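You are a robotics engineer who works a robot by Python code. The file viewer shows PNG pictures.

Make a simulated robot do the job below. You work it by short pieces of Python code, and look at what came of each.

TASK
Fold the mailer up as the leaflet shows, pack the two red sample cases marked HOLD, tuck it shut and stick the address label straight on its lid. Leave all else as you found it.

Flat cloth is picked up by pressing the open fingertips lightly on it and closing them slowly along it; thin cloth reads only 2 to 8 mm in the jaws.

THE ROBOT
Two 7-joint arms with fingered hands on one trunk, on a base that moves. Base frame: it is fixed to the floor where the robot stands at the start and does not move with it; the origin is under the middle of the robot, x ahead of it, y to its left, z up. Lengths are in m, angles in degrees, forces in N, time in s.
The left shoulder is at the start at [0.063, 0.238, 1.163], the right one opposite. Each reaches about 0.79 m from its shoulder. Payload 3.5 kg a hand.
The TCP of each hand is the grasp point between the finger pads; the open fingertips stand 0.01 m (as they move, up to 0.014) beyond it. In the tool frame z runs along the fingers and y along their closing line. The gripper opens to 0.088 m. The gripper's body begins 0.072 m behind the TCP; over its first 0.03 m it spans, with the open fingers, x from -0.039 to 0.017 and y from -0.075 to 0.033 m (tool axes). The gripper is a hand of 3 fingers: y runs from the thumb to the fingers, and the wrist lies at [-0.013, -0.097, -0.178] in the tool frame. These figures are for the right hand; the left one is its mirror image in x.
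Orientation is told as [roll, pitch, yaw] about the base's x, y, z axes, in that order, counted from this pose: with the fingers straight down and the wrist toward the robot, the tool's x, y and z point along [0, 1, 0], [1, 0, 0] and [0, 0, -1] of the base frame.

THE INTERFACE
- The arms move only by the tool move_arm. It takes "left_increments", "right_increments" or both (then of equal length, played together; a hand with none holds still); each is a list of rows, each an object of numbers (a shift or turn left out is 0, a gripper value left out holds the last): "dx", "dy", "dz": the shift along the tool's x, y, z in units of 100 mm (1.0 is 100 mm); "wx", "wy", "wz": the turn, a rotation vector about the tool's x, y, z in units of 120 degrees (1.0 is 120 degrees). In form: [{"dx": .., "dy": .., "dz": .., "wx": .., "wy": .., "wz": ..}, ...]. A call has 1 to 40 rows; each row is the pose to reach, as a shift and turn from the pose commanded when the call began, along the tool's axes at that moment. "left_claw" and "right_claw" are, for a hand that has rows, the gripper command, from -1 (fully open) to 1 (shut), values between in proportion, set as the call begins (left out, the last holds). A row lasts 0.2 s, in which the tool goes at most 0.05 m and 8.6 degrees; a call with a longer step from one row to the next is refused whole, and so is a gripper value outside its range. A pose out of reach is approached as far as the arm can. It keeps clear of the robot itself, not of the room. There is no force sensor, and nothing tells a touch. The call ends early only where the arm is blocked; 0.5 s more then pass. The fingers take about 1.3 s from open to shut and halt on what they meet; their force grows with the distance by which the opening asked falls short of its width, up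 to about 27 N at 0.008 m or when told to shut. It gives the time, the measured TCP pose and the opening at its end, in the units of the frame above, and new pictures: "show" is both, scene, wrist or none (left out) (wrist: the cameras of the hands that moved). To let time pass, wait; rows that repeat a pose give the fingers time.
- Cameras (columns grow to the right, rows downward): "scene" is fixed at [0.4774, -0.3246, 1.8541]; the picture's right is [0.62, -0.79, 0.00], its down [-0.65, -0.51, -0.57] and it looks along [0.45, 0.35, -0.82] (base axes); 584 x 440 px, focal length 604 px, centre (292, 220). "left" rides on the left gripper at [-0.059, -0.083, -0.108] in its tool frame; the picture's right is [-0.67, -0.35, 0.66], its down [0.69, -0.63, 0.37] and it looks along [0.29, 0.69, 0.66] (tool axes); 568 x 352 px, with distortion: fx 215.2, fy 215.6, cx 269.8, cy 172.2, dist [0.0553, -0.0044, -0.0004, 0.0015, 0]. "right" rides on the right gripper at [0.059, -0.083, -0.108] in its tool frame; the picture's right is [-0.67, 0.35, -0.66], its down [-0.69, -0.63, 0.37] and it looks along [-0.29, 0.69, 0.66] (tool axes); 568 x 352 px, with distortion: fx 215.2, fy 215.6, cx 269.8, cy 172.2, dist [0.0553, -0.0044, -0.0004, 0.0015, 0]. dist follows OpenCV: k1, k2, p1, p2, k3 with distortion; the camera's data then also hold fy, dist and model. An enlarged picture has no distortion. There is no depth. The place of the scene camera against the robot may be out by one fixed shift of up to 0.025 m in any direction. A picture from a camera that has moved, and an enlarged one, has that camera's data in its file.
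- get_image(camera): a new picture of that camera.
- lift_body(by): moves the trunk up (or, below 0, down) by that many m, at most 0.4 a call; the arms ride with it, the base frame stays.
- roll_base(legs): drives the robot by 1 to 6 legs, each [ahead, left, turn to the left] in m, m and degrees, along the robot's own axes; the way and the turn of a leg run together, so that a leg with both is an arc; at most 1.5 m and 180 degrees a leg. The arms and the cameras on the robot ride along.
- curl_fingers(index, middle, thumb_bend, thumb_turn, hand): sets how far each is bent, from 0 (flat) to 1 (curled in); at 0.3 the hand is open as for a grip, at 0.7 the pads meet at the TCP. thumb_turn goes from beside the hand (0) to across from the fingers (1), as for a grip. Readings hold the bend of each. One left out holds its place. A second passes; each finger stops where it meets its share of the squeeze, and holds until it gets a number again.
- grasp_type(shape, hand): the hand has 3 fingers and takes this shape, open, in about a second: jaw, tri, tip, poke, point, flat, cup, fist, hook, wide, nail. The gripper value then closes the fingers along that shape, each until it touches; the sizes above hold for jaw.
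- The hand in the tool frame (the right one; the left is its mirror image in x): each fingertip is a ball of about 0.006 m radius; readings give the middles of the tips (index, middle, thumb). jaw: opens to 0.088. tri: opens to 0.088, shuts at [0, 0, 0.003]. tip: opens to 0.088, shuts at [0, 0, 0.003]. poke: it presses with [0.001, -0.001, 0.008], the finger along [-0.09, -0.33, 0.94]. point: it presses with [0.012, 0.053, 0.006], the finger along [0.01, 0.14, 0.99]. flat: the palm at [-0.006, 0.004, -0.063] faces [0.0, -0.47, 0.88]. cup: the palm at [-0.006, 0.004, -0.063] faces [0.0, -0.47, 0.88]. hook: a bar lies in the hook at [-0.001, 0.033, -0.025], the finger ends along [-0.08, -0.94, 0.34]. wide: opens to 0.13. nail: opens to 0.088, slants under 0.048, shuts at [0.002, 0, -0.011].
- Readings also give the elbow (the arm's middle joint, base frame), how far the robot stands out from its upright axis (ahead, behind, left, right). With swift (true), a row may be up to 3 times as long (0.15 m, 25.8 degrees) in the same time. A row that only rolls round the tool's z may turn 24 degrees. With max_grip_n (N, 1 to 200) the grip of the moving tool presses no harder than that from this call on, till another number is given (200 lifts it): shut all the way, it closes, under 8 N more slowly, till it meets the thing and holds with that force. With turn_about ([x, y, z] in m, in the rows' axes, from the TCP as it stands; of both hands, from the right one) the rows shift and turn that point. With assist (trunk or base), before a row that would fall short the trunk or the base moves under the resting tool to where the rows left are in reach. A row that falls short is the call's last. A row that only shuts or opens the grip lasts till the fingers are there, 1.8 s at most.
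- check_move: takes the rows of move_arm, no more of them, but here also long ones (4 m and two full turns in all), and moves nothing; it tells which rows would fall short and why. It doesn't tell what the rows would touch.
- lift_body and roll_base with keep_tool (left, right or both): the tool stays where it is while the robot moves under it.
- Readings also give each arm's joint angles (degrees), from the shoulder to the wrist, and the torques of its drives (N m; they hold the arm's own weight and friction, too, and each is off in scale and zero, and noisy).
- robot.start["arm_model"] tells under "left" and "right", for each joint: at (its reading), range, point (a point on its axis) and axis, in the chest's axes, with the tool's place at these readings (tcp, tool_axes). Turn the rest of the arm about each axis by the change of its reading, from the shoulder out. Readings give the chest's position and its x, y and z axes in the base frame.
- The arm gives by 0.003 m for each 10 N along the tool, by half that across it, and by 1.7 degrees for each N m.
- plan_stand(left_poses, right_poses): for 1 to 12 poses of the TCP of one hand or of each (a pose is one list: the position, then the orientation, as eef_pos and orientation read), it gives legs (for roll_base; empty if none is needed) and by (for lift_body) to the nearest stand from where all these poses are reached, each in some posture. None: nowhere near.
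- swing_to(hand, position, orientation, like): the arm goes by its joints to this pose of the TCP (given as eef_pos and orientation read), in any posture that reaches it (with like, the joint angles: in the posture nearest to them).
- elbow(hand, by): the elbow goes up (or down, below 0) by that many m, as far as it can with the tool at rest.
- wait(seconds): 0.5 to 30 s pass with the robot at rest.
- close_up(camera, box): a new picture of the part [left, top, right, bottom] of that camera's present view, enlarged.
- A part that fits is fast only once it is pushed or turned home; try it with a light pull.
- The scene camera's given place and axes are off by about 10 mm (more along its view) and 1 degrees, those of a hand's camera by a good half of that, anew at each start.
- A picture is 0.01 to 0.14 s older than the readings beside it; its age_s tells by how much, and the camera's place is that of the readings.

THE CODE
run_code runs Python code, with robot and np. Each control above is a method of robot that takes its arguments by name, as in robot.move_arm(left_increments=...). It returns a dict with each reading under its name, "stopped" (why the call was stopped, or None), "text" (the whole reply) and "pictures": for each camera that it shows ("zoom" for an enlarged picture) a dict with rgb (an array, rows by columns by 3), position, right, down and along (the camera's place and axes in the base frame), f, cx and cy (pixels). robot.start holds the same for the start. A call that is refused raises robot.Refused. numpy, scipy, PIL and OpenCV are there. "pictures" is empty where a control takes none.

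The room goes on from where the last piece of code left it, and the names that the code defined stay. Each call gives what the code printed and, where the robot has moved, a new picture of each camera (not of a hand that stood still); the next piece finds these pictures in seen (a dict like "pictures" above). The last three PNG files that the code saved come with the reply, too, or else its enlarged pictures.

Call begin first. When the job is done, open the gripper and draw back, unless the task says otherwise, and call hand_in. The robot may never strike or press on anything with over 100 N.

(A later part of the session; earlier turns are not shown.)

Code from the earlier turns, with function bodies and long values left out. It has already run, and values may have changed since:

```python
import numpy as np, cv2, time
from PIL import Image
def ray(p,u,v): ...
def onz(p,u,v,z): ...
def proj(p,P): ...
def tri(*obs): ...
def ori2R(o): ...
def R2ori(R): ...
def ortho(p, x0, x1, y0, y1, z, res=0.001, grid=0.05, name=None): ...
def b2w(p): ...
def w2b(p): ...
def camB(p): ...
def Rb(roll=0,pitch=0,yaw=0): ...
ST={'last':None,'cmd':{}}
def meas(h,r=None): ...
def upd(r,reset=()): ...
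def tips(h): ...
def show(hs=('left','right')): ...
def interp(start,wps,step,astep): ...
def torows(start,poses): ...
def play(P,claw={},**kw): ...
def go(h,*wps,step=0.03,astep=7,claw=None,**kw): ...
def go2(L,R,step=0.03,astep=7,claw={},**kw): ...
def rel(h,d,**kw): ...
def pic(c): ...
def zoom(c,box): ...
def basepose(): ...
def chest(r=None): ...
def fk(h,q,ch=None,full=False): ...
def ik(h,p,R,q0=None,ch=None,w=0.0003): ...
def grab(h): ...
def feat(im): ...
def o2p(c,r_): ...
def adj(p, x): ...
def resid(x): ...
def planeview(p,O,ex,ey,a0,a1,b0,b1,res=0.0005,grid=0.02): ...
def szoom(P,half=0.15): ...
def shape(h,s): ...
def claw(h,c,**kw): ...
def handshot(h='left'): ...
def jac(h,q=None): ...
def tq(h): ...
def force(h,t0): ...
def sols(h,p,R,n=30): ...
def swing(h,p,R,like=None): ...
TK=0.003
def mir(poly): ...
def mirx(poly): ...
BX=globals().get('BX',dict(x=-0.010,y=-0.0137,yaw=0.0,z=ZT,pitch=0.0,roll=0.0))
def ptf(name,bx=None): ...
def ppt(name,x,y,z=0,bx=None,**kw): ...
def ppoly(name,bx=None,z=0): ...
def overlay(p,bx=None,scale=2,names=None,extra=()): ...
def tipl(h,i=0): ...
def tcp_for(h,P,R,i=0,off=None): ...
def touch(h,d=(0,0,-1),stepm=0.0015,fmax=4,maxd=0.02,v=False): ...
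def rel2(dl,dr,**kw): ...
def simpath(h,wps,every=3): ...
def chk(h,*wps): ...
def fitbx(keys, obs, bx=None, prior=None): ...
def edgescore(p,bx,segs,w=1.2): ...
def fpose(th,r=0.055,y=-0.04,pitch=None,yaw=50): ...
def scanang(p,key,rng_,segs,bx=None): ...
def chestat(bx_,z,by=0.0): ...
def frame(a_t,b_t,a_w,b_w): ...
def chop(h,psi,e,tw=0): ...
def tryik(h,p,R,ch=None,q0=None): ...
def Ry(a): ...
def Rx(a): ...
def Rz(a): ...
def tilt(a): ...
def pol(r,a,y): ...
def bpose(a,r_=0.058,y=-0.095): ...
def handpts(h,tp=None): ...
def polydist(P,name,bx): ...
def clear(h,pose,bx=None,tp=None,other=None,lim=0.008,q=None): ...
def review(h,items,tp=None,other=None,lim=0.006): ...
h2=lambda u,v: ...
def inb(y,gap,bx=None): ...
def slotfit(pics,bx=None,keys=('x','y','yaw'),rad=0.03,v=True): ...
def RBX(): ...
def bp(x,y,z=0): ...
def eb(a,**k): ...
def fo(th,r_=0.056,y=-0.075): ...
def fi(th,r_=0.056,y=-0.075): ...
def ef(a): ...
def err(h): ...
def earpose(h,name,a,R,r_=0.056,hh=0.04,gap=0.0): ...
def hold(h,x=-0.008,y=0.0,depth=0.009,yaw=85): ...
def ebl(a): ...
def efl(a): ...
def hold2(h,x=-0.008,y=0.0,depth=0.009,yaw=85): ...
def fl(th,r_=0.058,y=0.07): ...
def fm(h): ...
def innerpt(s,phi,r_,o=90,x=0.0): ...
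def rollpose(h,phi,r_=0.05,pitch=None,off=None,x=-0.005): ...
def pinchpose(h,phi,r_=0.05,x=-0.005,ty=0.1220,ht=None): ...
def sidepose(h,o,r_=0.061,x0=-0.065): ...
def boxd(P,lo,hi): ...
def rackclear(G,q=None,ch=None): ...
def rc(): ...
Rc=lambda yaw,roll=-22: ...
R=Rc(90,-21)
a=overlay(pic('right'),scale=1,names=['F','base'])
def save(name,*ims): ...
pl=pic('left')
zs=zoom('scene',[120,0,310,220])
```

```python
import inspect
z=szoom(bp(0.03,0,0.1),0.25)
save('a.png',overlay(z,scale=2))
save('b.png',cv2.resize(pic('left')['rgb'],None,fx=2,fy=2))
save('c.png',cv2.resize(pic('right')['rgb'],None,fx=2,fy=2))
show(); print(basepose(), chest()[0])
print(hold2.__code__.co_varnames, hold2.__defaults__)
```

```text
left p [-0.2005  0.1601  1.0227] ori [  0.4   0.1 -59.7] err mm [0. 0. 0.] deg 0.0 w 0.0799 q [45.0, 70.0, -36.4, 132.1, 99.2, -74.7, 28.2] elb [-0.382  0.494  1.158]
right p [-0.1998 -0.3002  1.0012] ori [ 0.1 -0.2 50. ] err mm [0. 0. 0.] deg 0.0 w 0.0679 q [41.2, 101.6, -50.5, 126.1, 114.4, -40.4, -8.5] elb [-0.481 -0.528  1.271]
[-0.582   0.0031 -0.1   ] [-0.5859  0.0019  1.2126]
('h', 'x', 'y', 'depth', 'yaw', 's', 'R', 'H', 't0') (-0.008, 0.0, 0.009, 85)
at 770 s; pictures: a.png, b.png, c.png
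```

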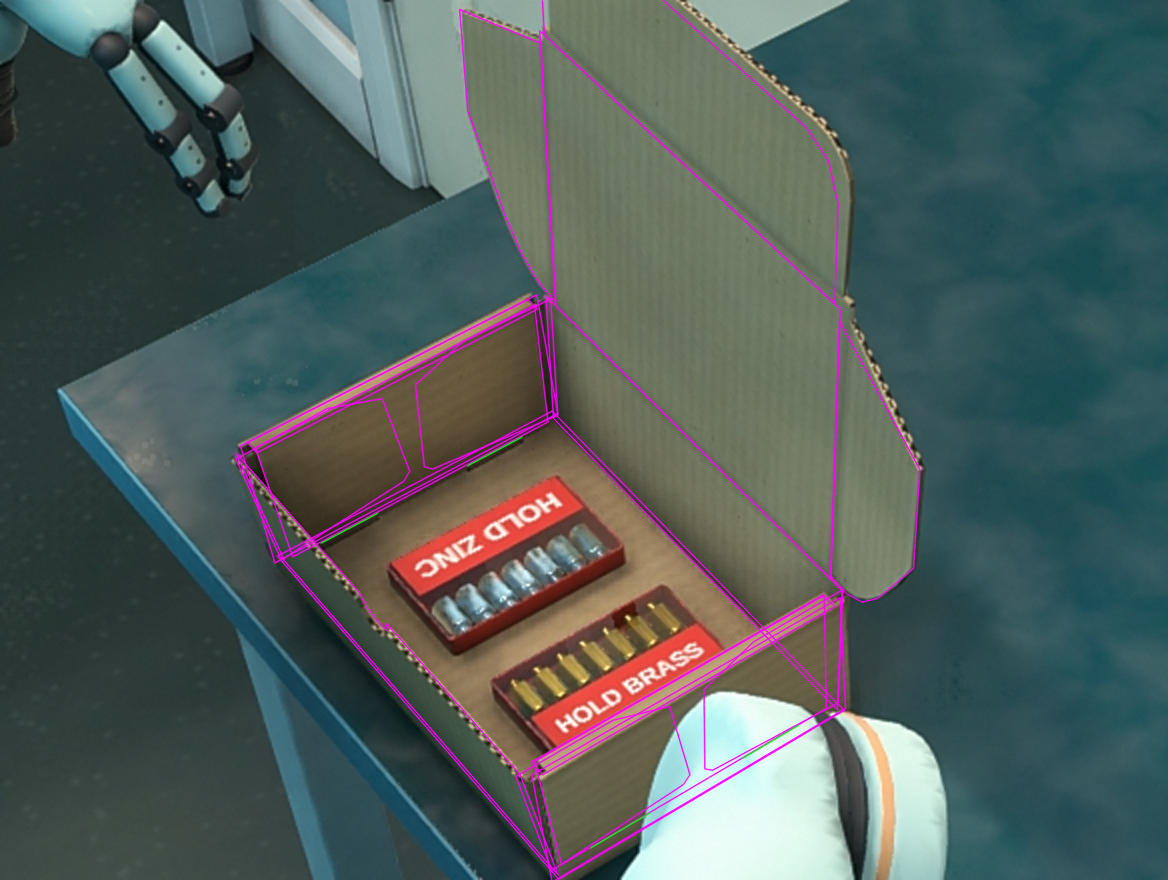

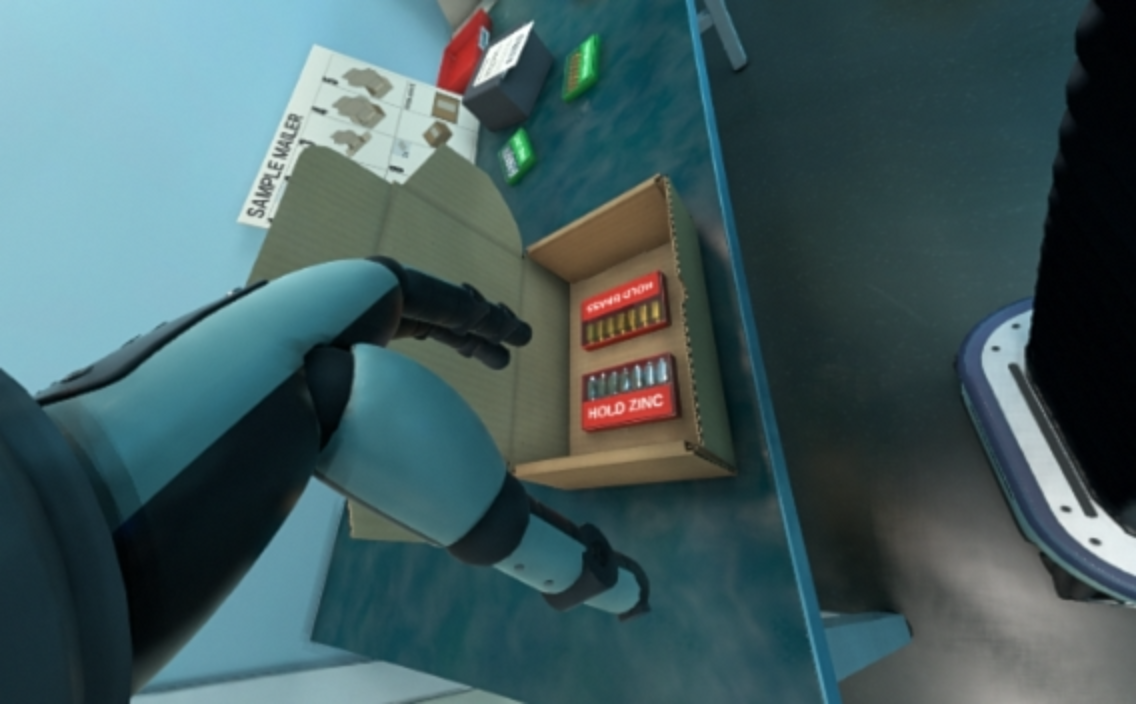

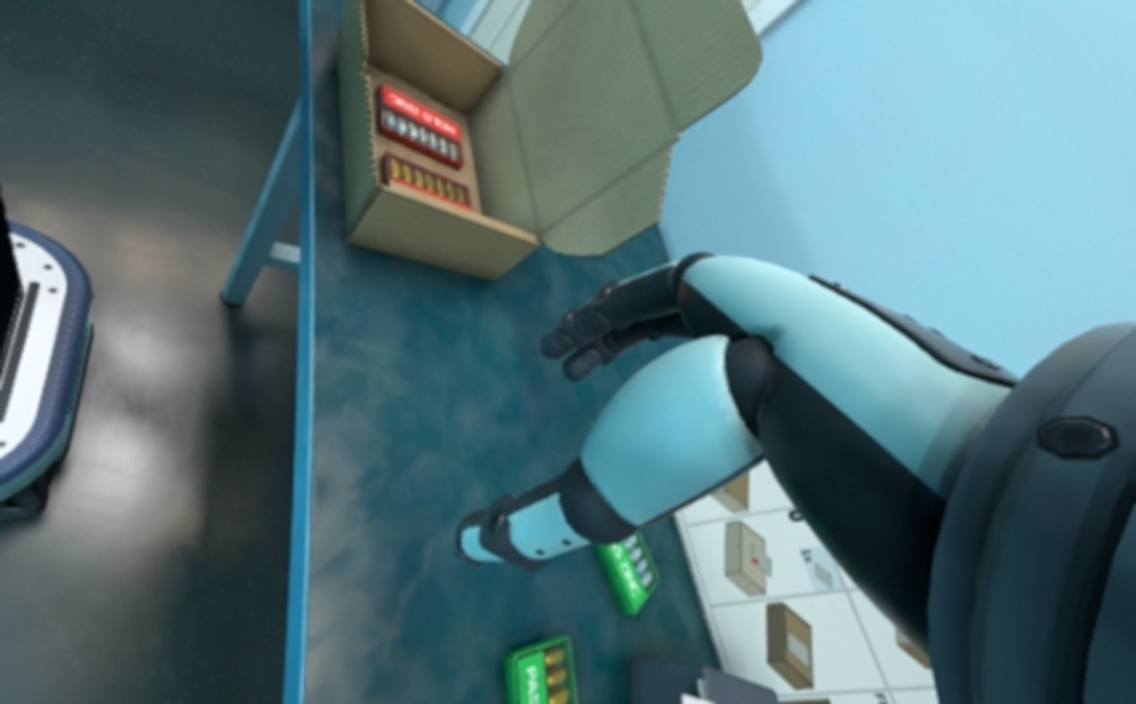

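```python
z=zoom('right',[335,225,495,352]); save('a.png',cv2.resize(z['rgb'],None,fx=2,fy=2,interpolation=cv2.INTER_CUBIC))
z=zoom('left',[110,10,260,120]); save('b.png',cv2.resize(z['rgb'],None,fx=2,fy=2,interpolation=cv2.INTER_CUBIC))
save('c.png',cv2.resize(pic('scene')['rgb'],None,fx=2,fy=2,interpolation=cv2.INTER_CUBIC))
import os; print(os.listdir('.'))
```

```text
['hand.png', 'now.json', '.link', 'cal.pkl', '.new', 'ref.png', 'a.png', 'top.png', '.mark', 'c.png', 'top2.png', '.shown', 'lib.py', 'printed.txt', 'pics', 'feat.png', 'cal.png', 'b.png']
at 773 s; pictures: a.png, b.png, c.png
```

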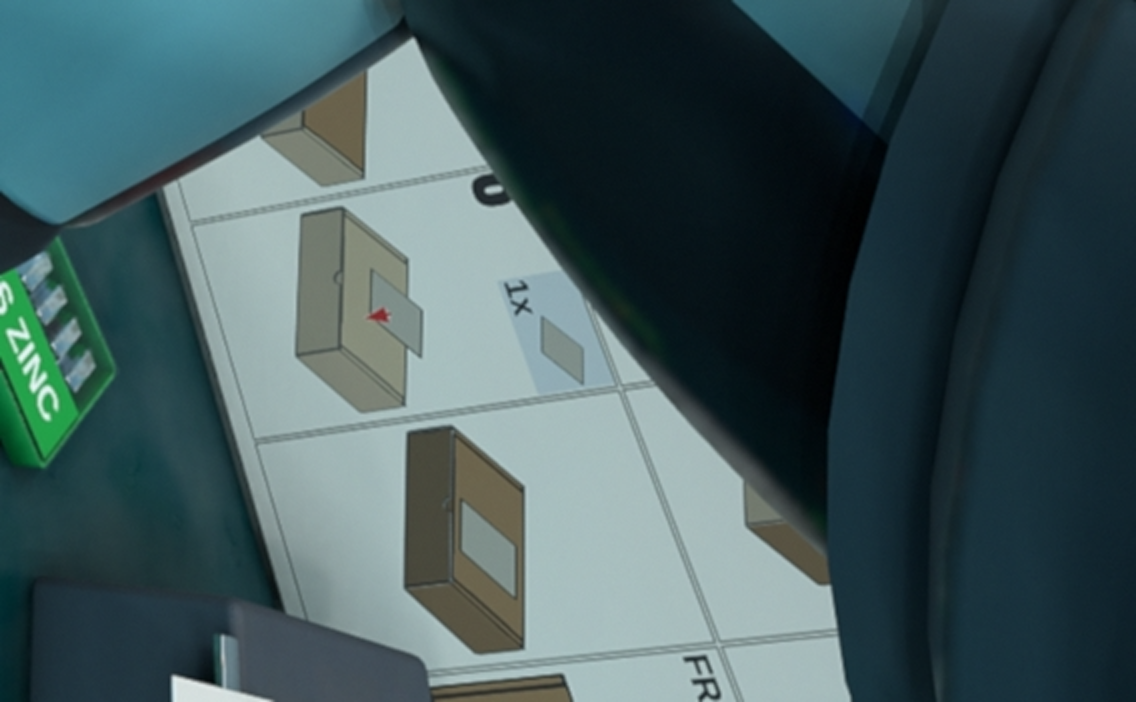

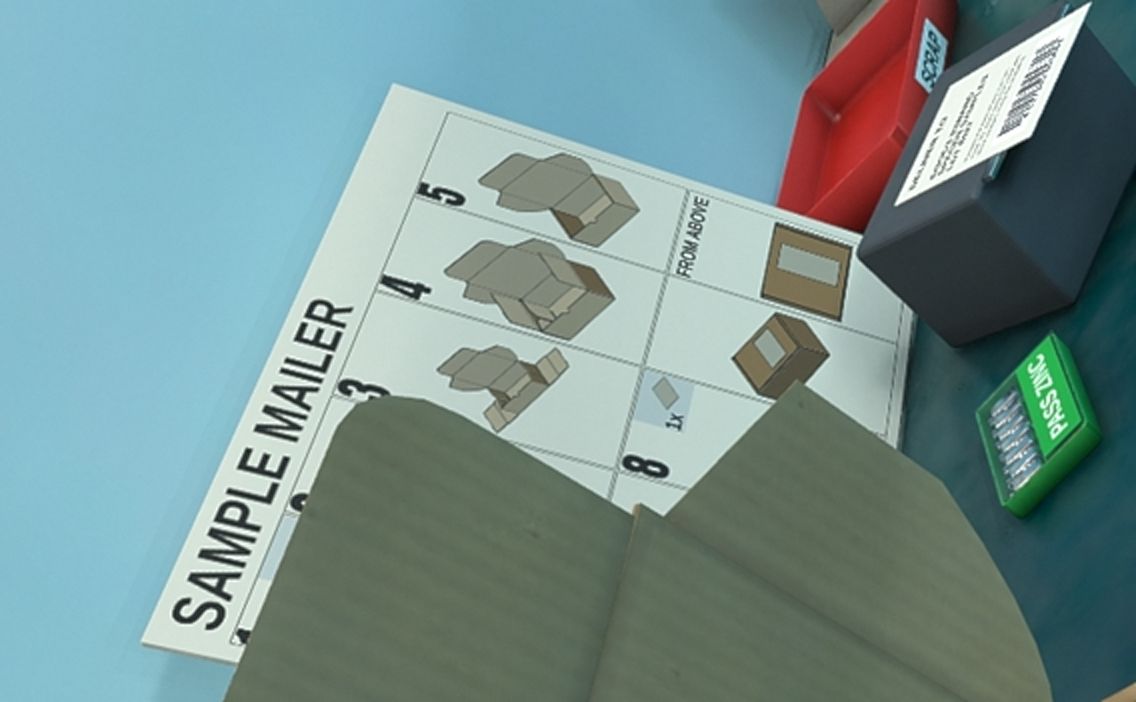

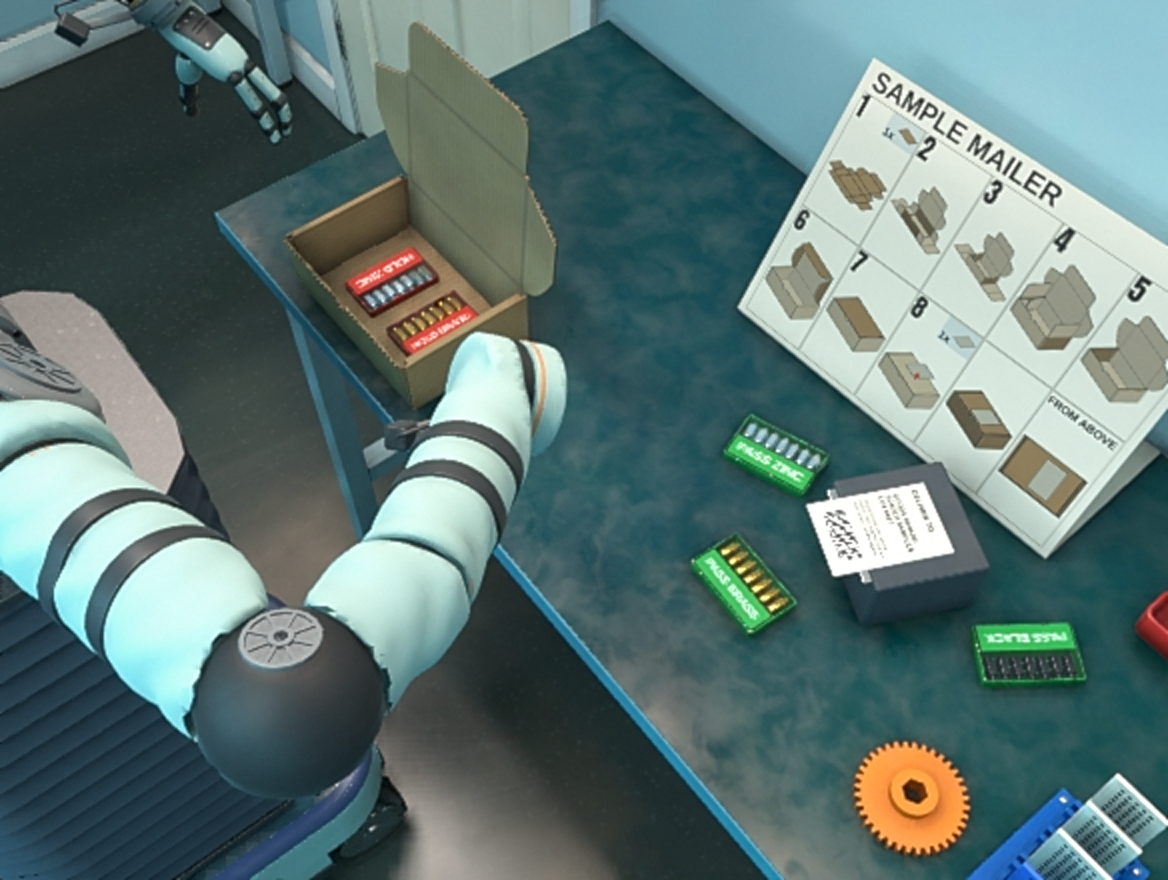

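```python
shape('right','point')
claw('left',-0.68)
print(ST['last']['left_fingertips'],ST['last']['right_fingertips'])
for yaw in(75,85,90):
    R=RBX()@Rb(0,0,-yaw); 
    for y in(0.040,0.0435):
        H=bp(-0.022,y,0.010); print(yaw,y,(H+np.array(ST['last']['left_fingertips'])@R.T-bp(0,0,0)).round(3).tolist()); review('left',[((H,R),)],lim=0.012)
def dustpose(h,name,a,R,r_=0.05,hh=0.07,gap=0.0,lid=0):
    sy=1 if name=='dL' else -1
    P=ppt(name,0.147+hh,sy*(0.104+r_),-(TK+0.006+gap),**{name:a,'lid':lid}); return tcp_for(h,P,R),R
HL=(bp(-0.022,0.042,0.010),RBX()@Rb(0,0,-85))
for yaw0,yaw1,pit in((70,70,-30),(85,60,-35),(90,70,-45)):
    print('--',yaw0,yaw1,pit)
    items=[]
    for a,l,g in((8,0,0.02),(8,0,0),(30,18,0),(60,13,0),(90,0,0),(112,-10,0),(133,-18,0)):
        R=Rb(0,pit,np.interp(a,[8,133],[yaw0,yaw1])); items.append((dustpose('right','dR',a,R,gap=g,lid=l),{'dR':a,'lid':l}))
    review('right',items,other=HL,lim=0.01)
```

```text
[[-0.0047, 0.0433, 0.0027], [0.0095, 0.0431, 0.0027], [-0.001, -0.043, 0.0016]] [[0.0107, 0.0528, 0.0005], [-0.008, -0.0065, -0.0475], [0.0147, 0.0264, -0.0214]]
75 0.04 [[-0.015, -0.003, 0.007], [-0.002, 0.001, 0.007], [-0.034, 0.081, 0.008]]
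 [41, 35, -52, 91, 84, -63, -11]  {'indextip>base': 1, 'middletip>base': 1, 'thumbtip>base': 2, 'indextip>bench': 4, 'middletip>bench': 4, 'thumbtip>bench': 5}
75 0.0435 [[-0.015, 0.0, 0.007], [-0.002, 0.004, 0.007], [-0.034, 0.085, 0.008]]
 [41, 36, -52, 91, 84, -63, -12]  {'indextip>base': 1, 'middletip>base': 1, 'thumbtip>base': 2, 'thumb>iL': 10, 'thumbtip>iL': 10, 'indextip>bench': 4, 'middletip>bench': 4, 'thumbtip>bench': 5}
85 0.04 [[-0.023, -0.004, 0.007], [-0.009, -0.002, 0.007], [-0.027, 0.083, 0.008]]
 [42, 34, -51, 87, 93, -68, -24]  {'indextip>base': 1, 'middletip>base': 1, 'thumbtip>base': 2, 'indextip>bench': 4, 'middletip>bench': 4, 'thumbtip>bench': 5}
85 0.0435 [[-0.023, -0.0, 0.007], [-0.009, 0.001, 0.007], [-0.027, 0.086, 0.008]]
 [42, 34, -50, 87, 93, -68, -24]  {'indextip>base': 1, 'middletip>base': 1, 'thumbtip>base': 2, 'thumb>iL': 9, 'thumbtip>iL': 9, 'indextip>bench': 4, 'middletip>bench': 4, 'thumbtip>bench': 5}
90 0.04 [[-0.027, -0.003, 0.007], [-0.012, -0.003, 0.007], [-0.023, 0.083, 0.008]]
 [43, 33, -50, 84, 97, -71, -30]  {'indextip>base': 1, 'middletip>base': 1, 'thumbtip>base': 2, 'thumb>iL': 12, 'thumbtip>iL': 12, 'indextip>bench': 4, 'middletip>bench': 4, 'thumbtip>bench': 5}
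90 0.0435 [[-0.027, 0.0, 0.007], [-0.012, 0.0, 0.007], [-0.023, 0.086, 0.008]]
 [43, 33, -50, 85, 98, -72, -30]  {'indextip>base': 1, 'middletip>base': 1, 'thumbtip>base': 2, 'thumb>iL': 8, 'thumbtip>iL': 8, 'indextip>bench': 4, 'middletip>bench': 4, 'thumbtip>bench': 5}
-- 70 70 -30
{'dR': 8, 'lid': 0} [44, 45, -38, 66, 142, -62, -63]  {}
{'dR': 8, 'lid': 0} [41, 48, -38, 73, 140, -59, -62]  {'index>dR': -4, 'indextip>dR': -3}
{'dR': 30, 'lid': 18} [35, 52, -37, 85, 137, -53, -61]  {'index>dR': 4, 'indextip>dR': 0}
{'dR': 60, 'lid': 13} [33, 53, -39, 90, 133, -48, -59]  {'index>dR': 5, 'indextip>dR': 0}
{'dR': 90, 'lid': 0} [36, 52, -41, 91, 130, -45, -55]  {'index>dR': 5, 'indextip>dR': 0}
{'dR': 112, 'lid': -10} [40, 50, -43, 89, 128, -44, -53]  {'index>dR': 7, 'indextip>dR': 0}
{'dR': 133, 'lid': -18} [43, 46, -44, 84, 127, -45, -52]  {'index>dR': 9, 'indextip>dR': 0}
-- 85 60 -35
{'dR': 8, 'lid': 0} [58, 32, -37, 27, 160, -98, -72]  {}
{'dR': 8, 'lid': 0} [51, 37, -34, 44, 155, -91, -69]  {'index>dR': -1, 'indextip>dR': -1}
{'dR': 30, 'lid': 18} [38, 44, -32, 69, 148, -75, -66]  {'index>dR': 6, 'indextip>dR': 0}
{'dR': 60, 'lid': 13} [31, 46, -31, 82, 139, -61, -64]  {'index>dR': 6, 'indextip>dR': 0}
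{'dR': 90, 'lid': 0} [30, 47, -33, 90, 129, -48, -58]  {'index>dR': 6, 'indextip>dR': 0}
{'dR': 112, 'lid': -10} [32, 47, -37, 93, 121, -39, -52]  {'index>dR': 8, 'indextip>dR': 0}
{'dR': 133, 'lid': -18} [35, 46, -40, 93, 112, -31, -46]  {'indextip>dR': 0}
-- 90 70 -45
{'dR': 8, 'lid': 0} [62, 25, -26, 11, 162, -112, -76] E0.020 {}
{'dR': 8, 'lid': 0} [61, 25, -23, 11, 162, -116, -74] E0.007 {'index>dR': 0, 'indextip>dR': 0}
{'dR': 30, 'lid': 18} [41, 33, -21, 50, 155, -97, -68]  {'index>dR': 7, 'indextip>dR': 0}
{'dR': 60, 'lid': 13} [32, 34, -20, 66, 148, -84, -68]  {'index>dR': 9, 'indextip>dR': 0}
{'dR': 90, 'lid': 0} [29, 33, -19, 74, 140, -73, -66]  {'index>dR': 9, 'indextip>dR': 0}
{'dR': 112, 'lid': -10} [30, 31, -20, 76, 135, -66, -65]  {'indextip>dR': 0}
{'dR': 133, 'lid': -18} [31, 29, -21, 76, 130, -60, -65]  {'indextip>dR': 0}
at 779 s; pictures: scene, right, left
```

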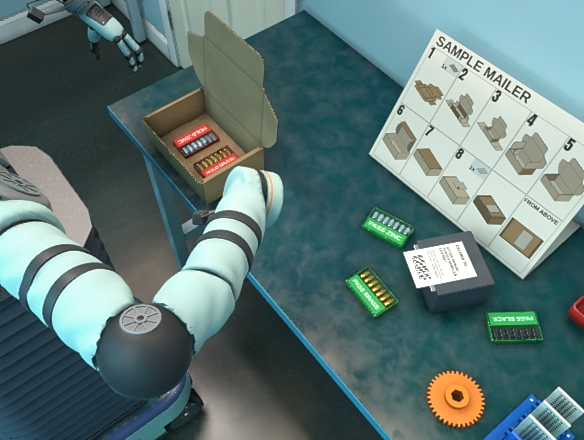

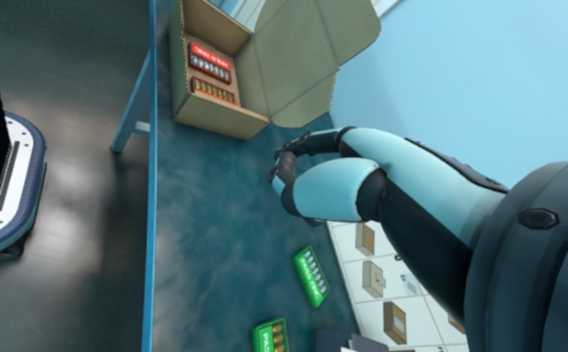

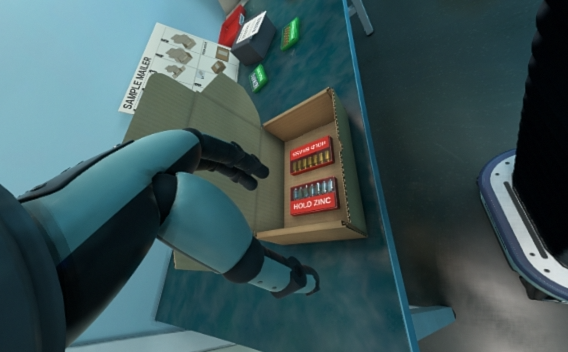

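```python
def hold3(h,x,y,yaw,depth=0.009,c=-0.66,press=True):
    s=1 if h=='right' else -1; R=RBX()@Rb(0,0,s*yaw); H=bp(x,y,0.010)
    go(h,(H+[0,0,0.11],R),claw=c)
    go(h,(H+[0,0,0.02],R),step=0.02)
    if press: press3(h,H,R,depth)
    return H,R
def press3(h,H,R,depth=0.009):
    go(h,(H+[0,0,0.004],R),step=0.01); rel(h,[0,0,0]); t0=tq(h)
    go(h,(H+[0,0,-depth],R),step=0.004); print('hold',h,(tips(h)-bp(0,0,0)).round(3).tolist(),force(h,t0).round(1),'err',err(h))
HL=hold3('left',-0.022,0.042,82,press=False)
print((tips('left')-bp(0,0,0)).round(3))
save('a.png',overlay(szoom(bp(0,0.02,0.03),0.16),scale=2))
```

```text
[[-0.021 -0.004  0.025]
 [-0.007 -0.002  0.025]
 [-0.029  0.082  0.026]]
at 782 s; pictures: scene, left, a.png
```

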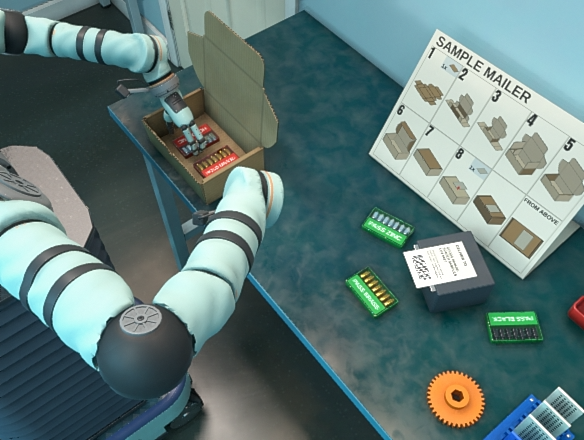

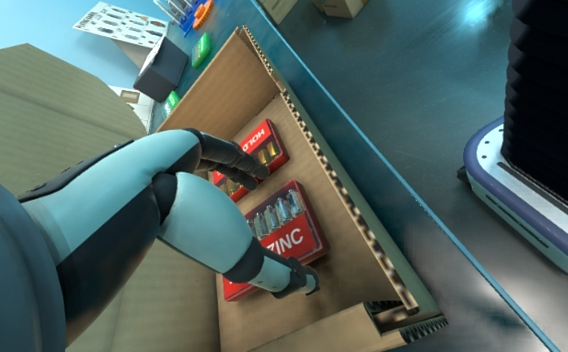

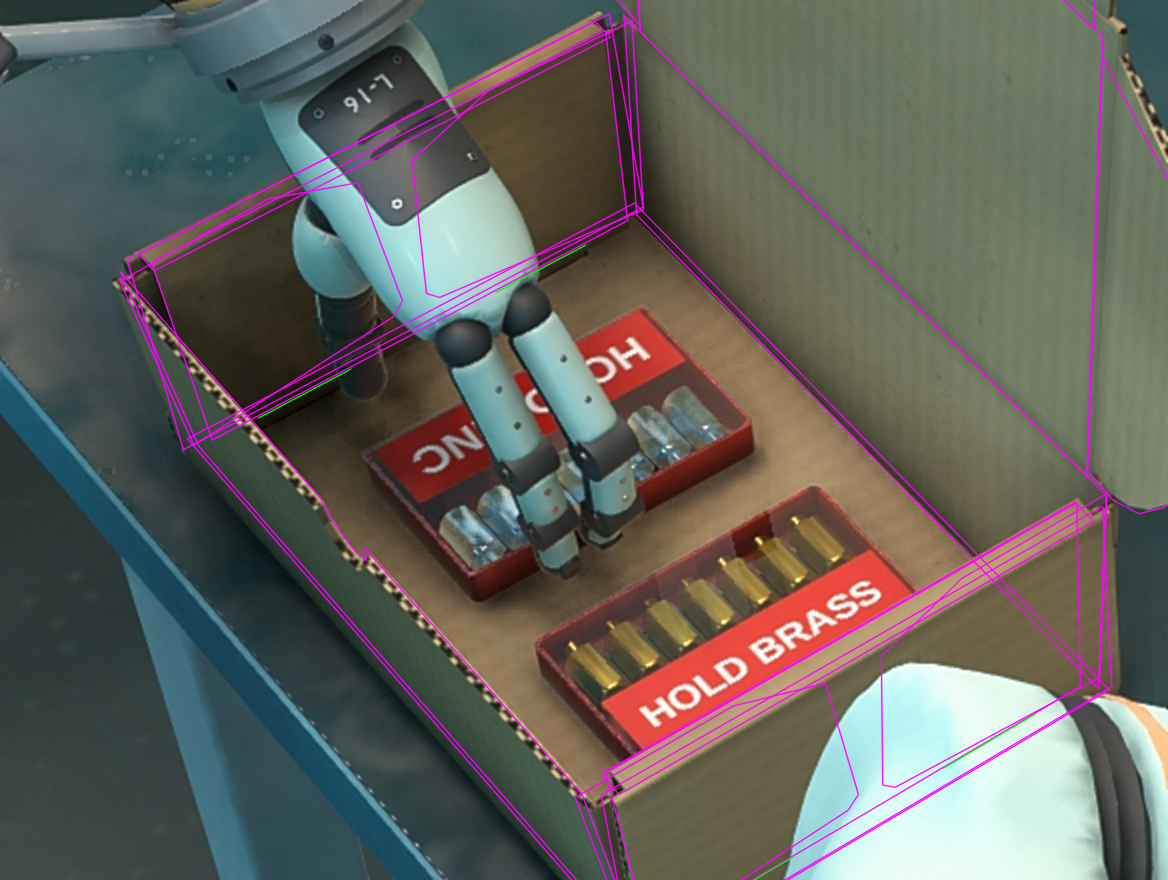

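```python
HL=(HL[0]+[0,0.002,0],HL[1]); press3('left',*HL)
R=Rb(0,-30,72)
p0,_=dustpose('right','dR',8,R,gap=0.02)
wps=[(p0+[-0.03,-0.07,0.03],R),(p0+[0,-0.05,0.0],R),(p0,R)]
review('right',[(w,) for w in wps],lim=0.015)
go('right',*wps); show(('right',)); print(tips('right')[0])
save('a.png',overlay(szoom(bp(0.03,-0.05,0.12),0.2),scale=2))
```

```text
hold left [[-0.02, -0.002, 0.007], [-0.006, 0.001, 0.007], [-0.028, 0.086, 0.006]] [ 1.8  1.3 29.6] err 8.454231242988843
 [41, 55, -35, 68, 152, -72, -63]  {}
 [47, 47, -37, 55, 151, -74, -67]  {}
 [47, 44, -40, 61, 145, -66, -65]  {}
right p [-0.0114 -0.1843  0.9138] ori [  0.2 -29.8  71.8] err mm [ 0.7 -1.1 -1.2] deg 0.3 w 0.0806 q [44.2, 42.6, -33.6, 62.7, 139.9, -68.3, -61.8] elb [-0.335 -0.402  1.057]
[-0.0072 -0.1373  0.9396]
at 788 s; pictures: scene, right, left, a.png
```

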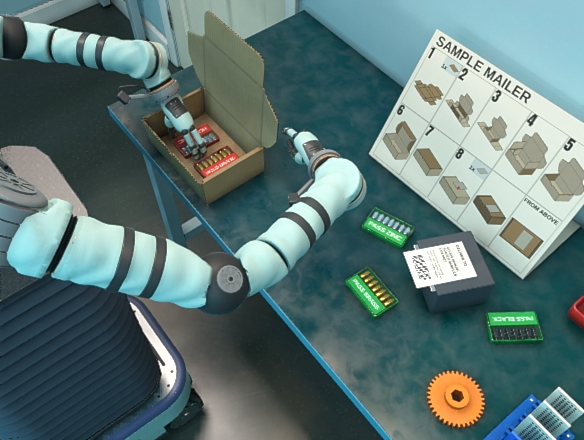

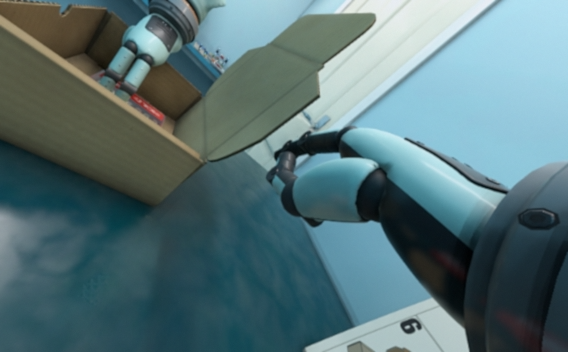

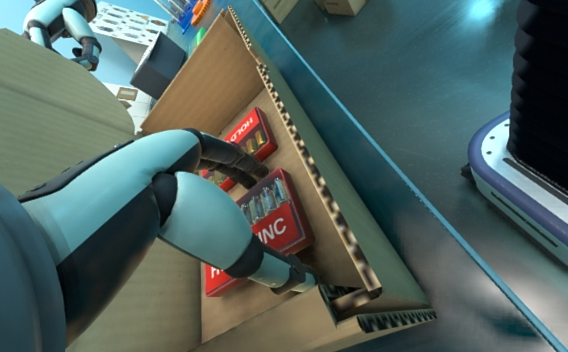

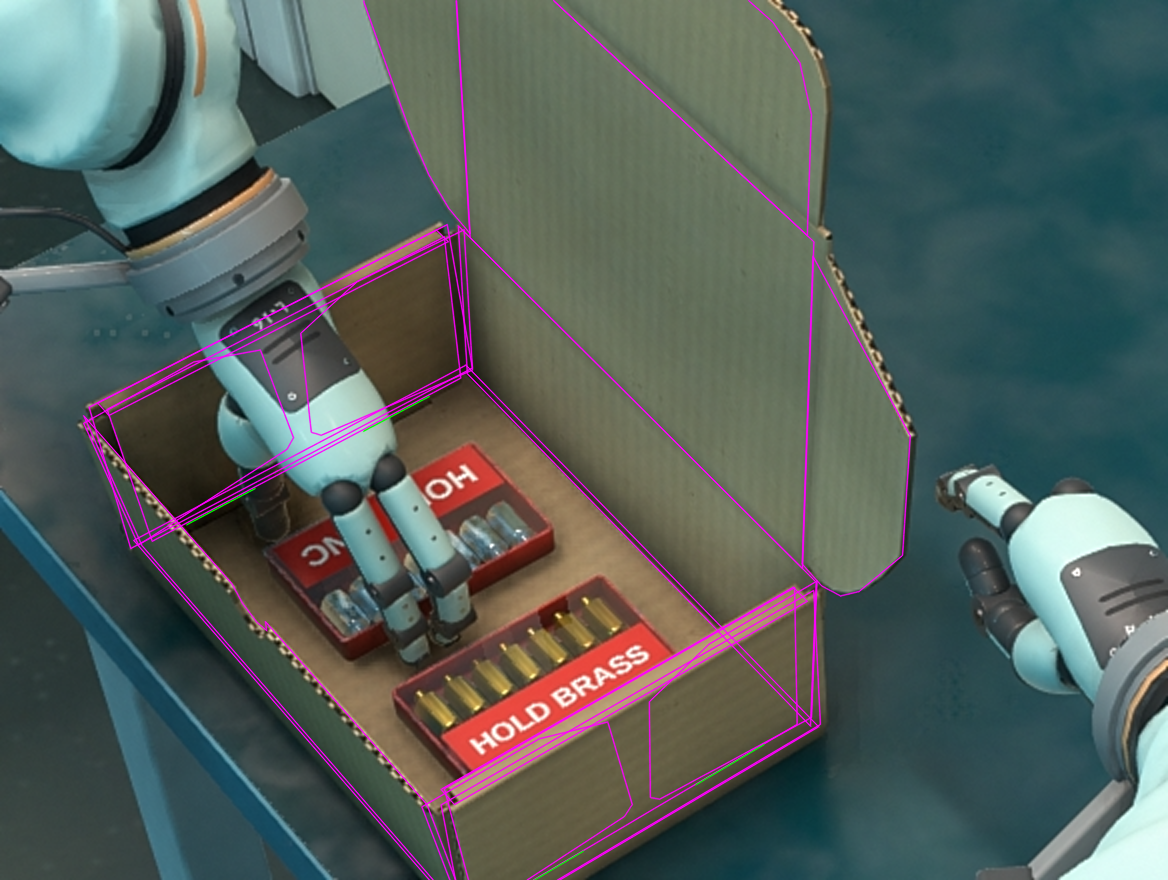

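```python
R=Rb(0,-30,72)
wps=[dustpose('right','dR',a,R,lid=l) for a,l in((8,0),(18,8),(30,16),(45,15))]
go('right',*wps,step=0.008); show(('right',))
b=dict(BX,dR=45,lid=15)
z=szoom(bp(0.03,-0.05,0.14),0.2); save('a.png',overlay(z,b,scale=2,names=['lid','tuck','dR','dL','oR','F']))
save('b.png',overlay(pic('right'),b,scale=2,names=['lid','tuck','dR','dL','oR','F']))
```

```text
right p [-0.0789 -0.1724  0.9104] ori [  0.3 -30.   71.3] err mm [ 1.3 -1.8 -0.4] deg 0.6 w 0.0806 q [32.6, 49.4, -32.6, 84.9, 133.2, -57.4, -56.9] elb [-0.386 -0.44   1.046]
at 791 s; pictures: scene, right, a.png, b.png
```

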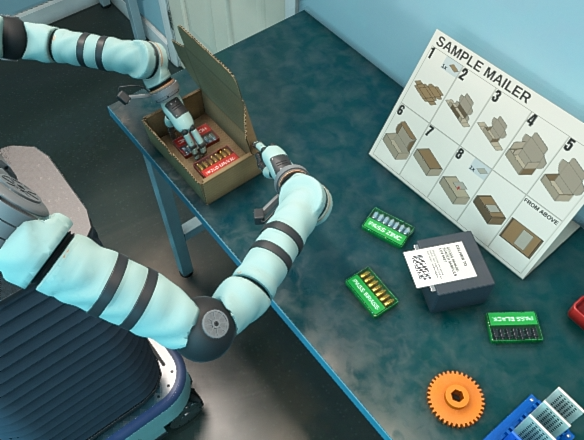

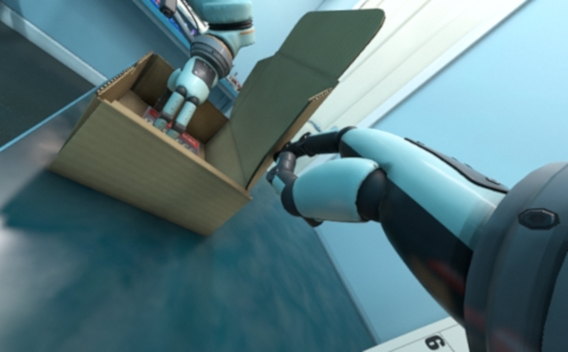

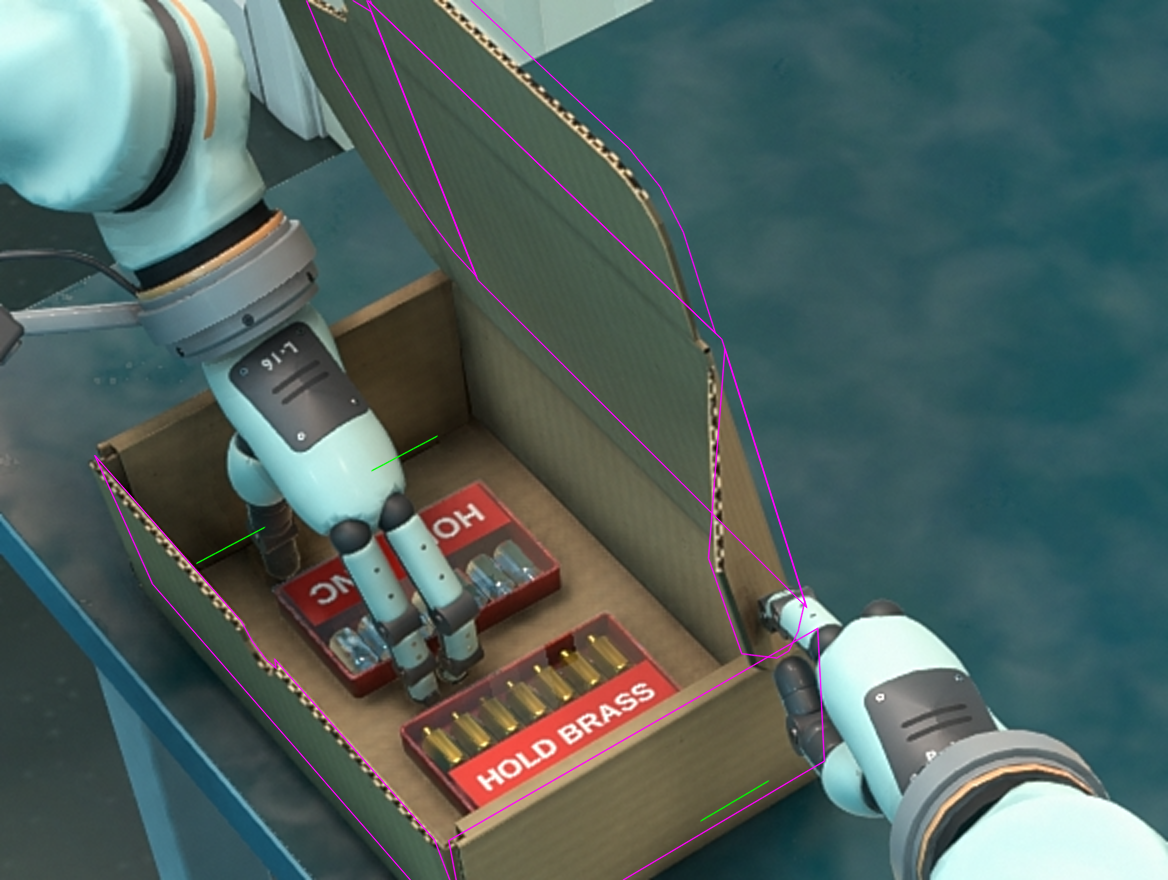

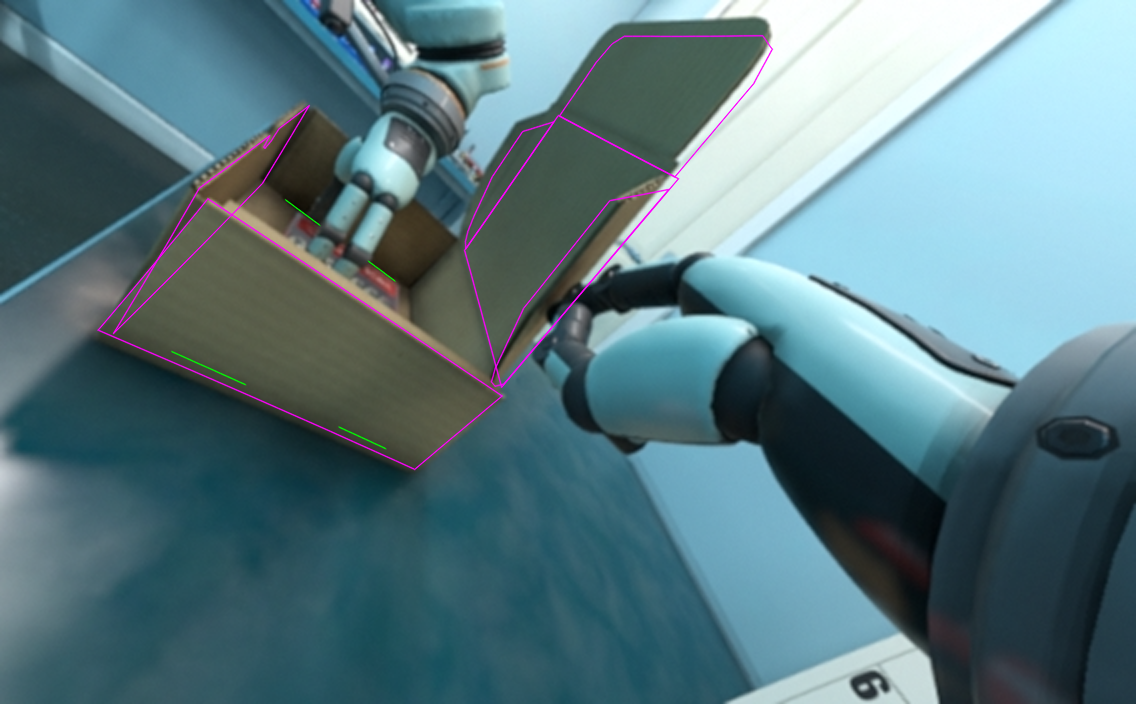

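```python
pr=pic('right')
f=fitbx(['B','lid','dR'],[(z,'dR',(0.263,-0.169,-0.0015),h2(720,572)),(z,'lid',(0.291,-0.104,-0.0015),h2(706,346)),(pr,'lid',(0.291,-0.104,-0.0015),h2(674,162)),(pr,'dR',(0.263,-0.169,-0.0015),h2(622,200)),(z,'B',(0.147,0.104,0),h2(455,285))],bx=b)
b.update(f)
save('a.png',overlay(z,b,scale=2,names=['lid','tuck','dR','dL','B']))
R_,t_=ptf('dR',b); print((tips('right')[0]-t_)@R_)
```

```text
{'B': 92.1863, 'lid': 7.5411, 'dR': 36.6325} res [-0.1 -2.1 -1.4  0.5 -0.8  2.  -0.7  0.7  0.7  2. ]
[ 0.2147 -0.1515 -0.0113]
at 791 s; pictures: a.png
```

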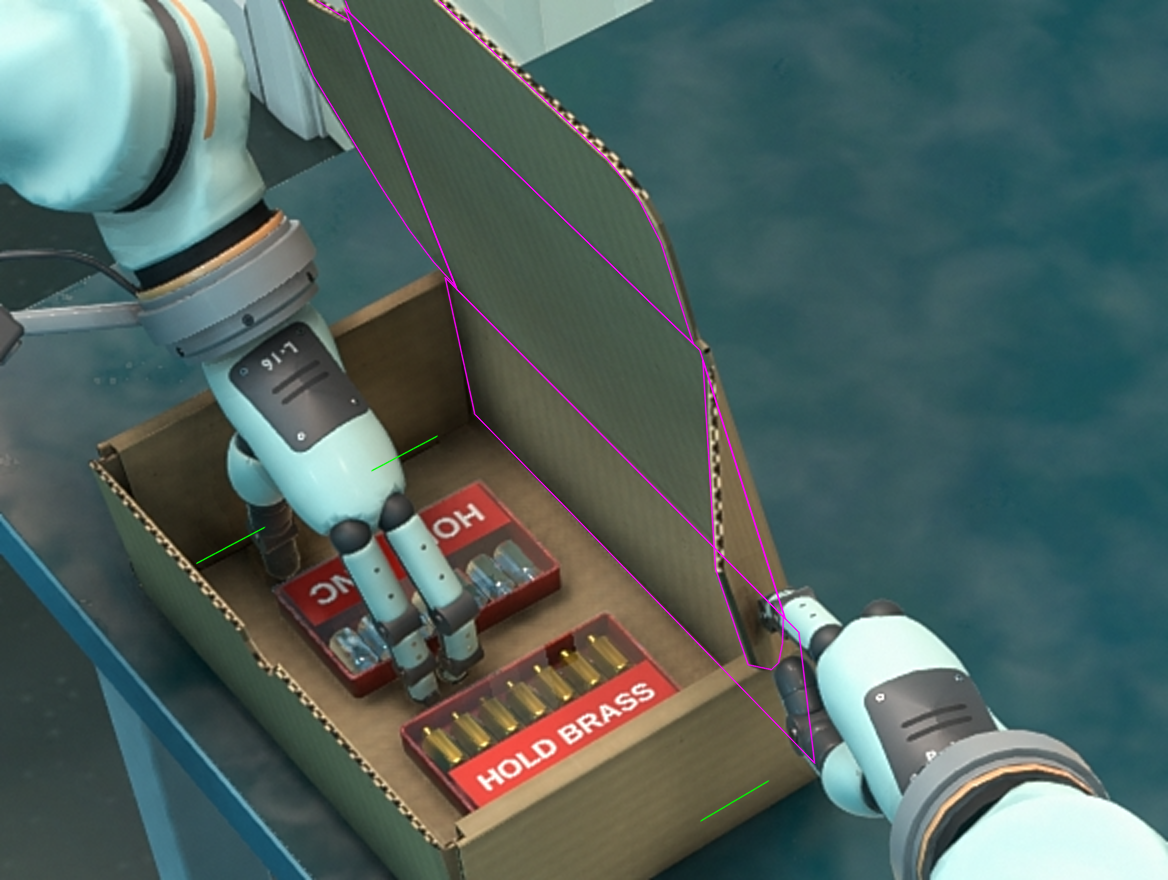

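```python
def dustpose(h,name,a,R,r_=0.05,hh=0.07,gap=0.0,lid=0,B=None):
    sy=1 if name=='dL' else -1
    P=ppt(name,0.147+hh,sy*(0.104+r_),-(TK+0.007+gap),**{name:a,'lid':lid,'B':B or BX['B']}); return tcp_for(h,P,R),R
wps=[dustpose('right','dR',a,R,lid=l,B=B,r_=0.049) for a,l,B in((48,7,92),(60,6,92),(75,4,92),(90,1,91),(105,-2,89))]
go('right',*wps,step=0.008); show(('right',))
b=dict(BX,dR=105,lid=-2,B=89)
z=szoom(bp(0.03,-0.05,0.14),0.2); save('a.png',overlay(z,b,scale=2,names=['lid','tuck','dR','dL','oR','F','B']))
pr=pic('right');save('b.png',overlay(pr,b,scale=2,names=['lid','tuck','dR','dL','oR','F']))
```

```text
right p [-0.0884 -0.1258  0.9197] ori [  0.2 -30.   71.8] err mm [ 0.1 -1.7  0. ] deg 0.2 w 0.0806 q [34.3, 47.9, -36.3, 91.1, 124.8, -50.5, -50.5] elb [-0.379 -0.431  1.042]
at 793 s; pictures: scene, right, a.png, b.png
```

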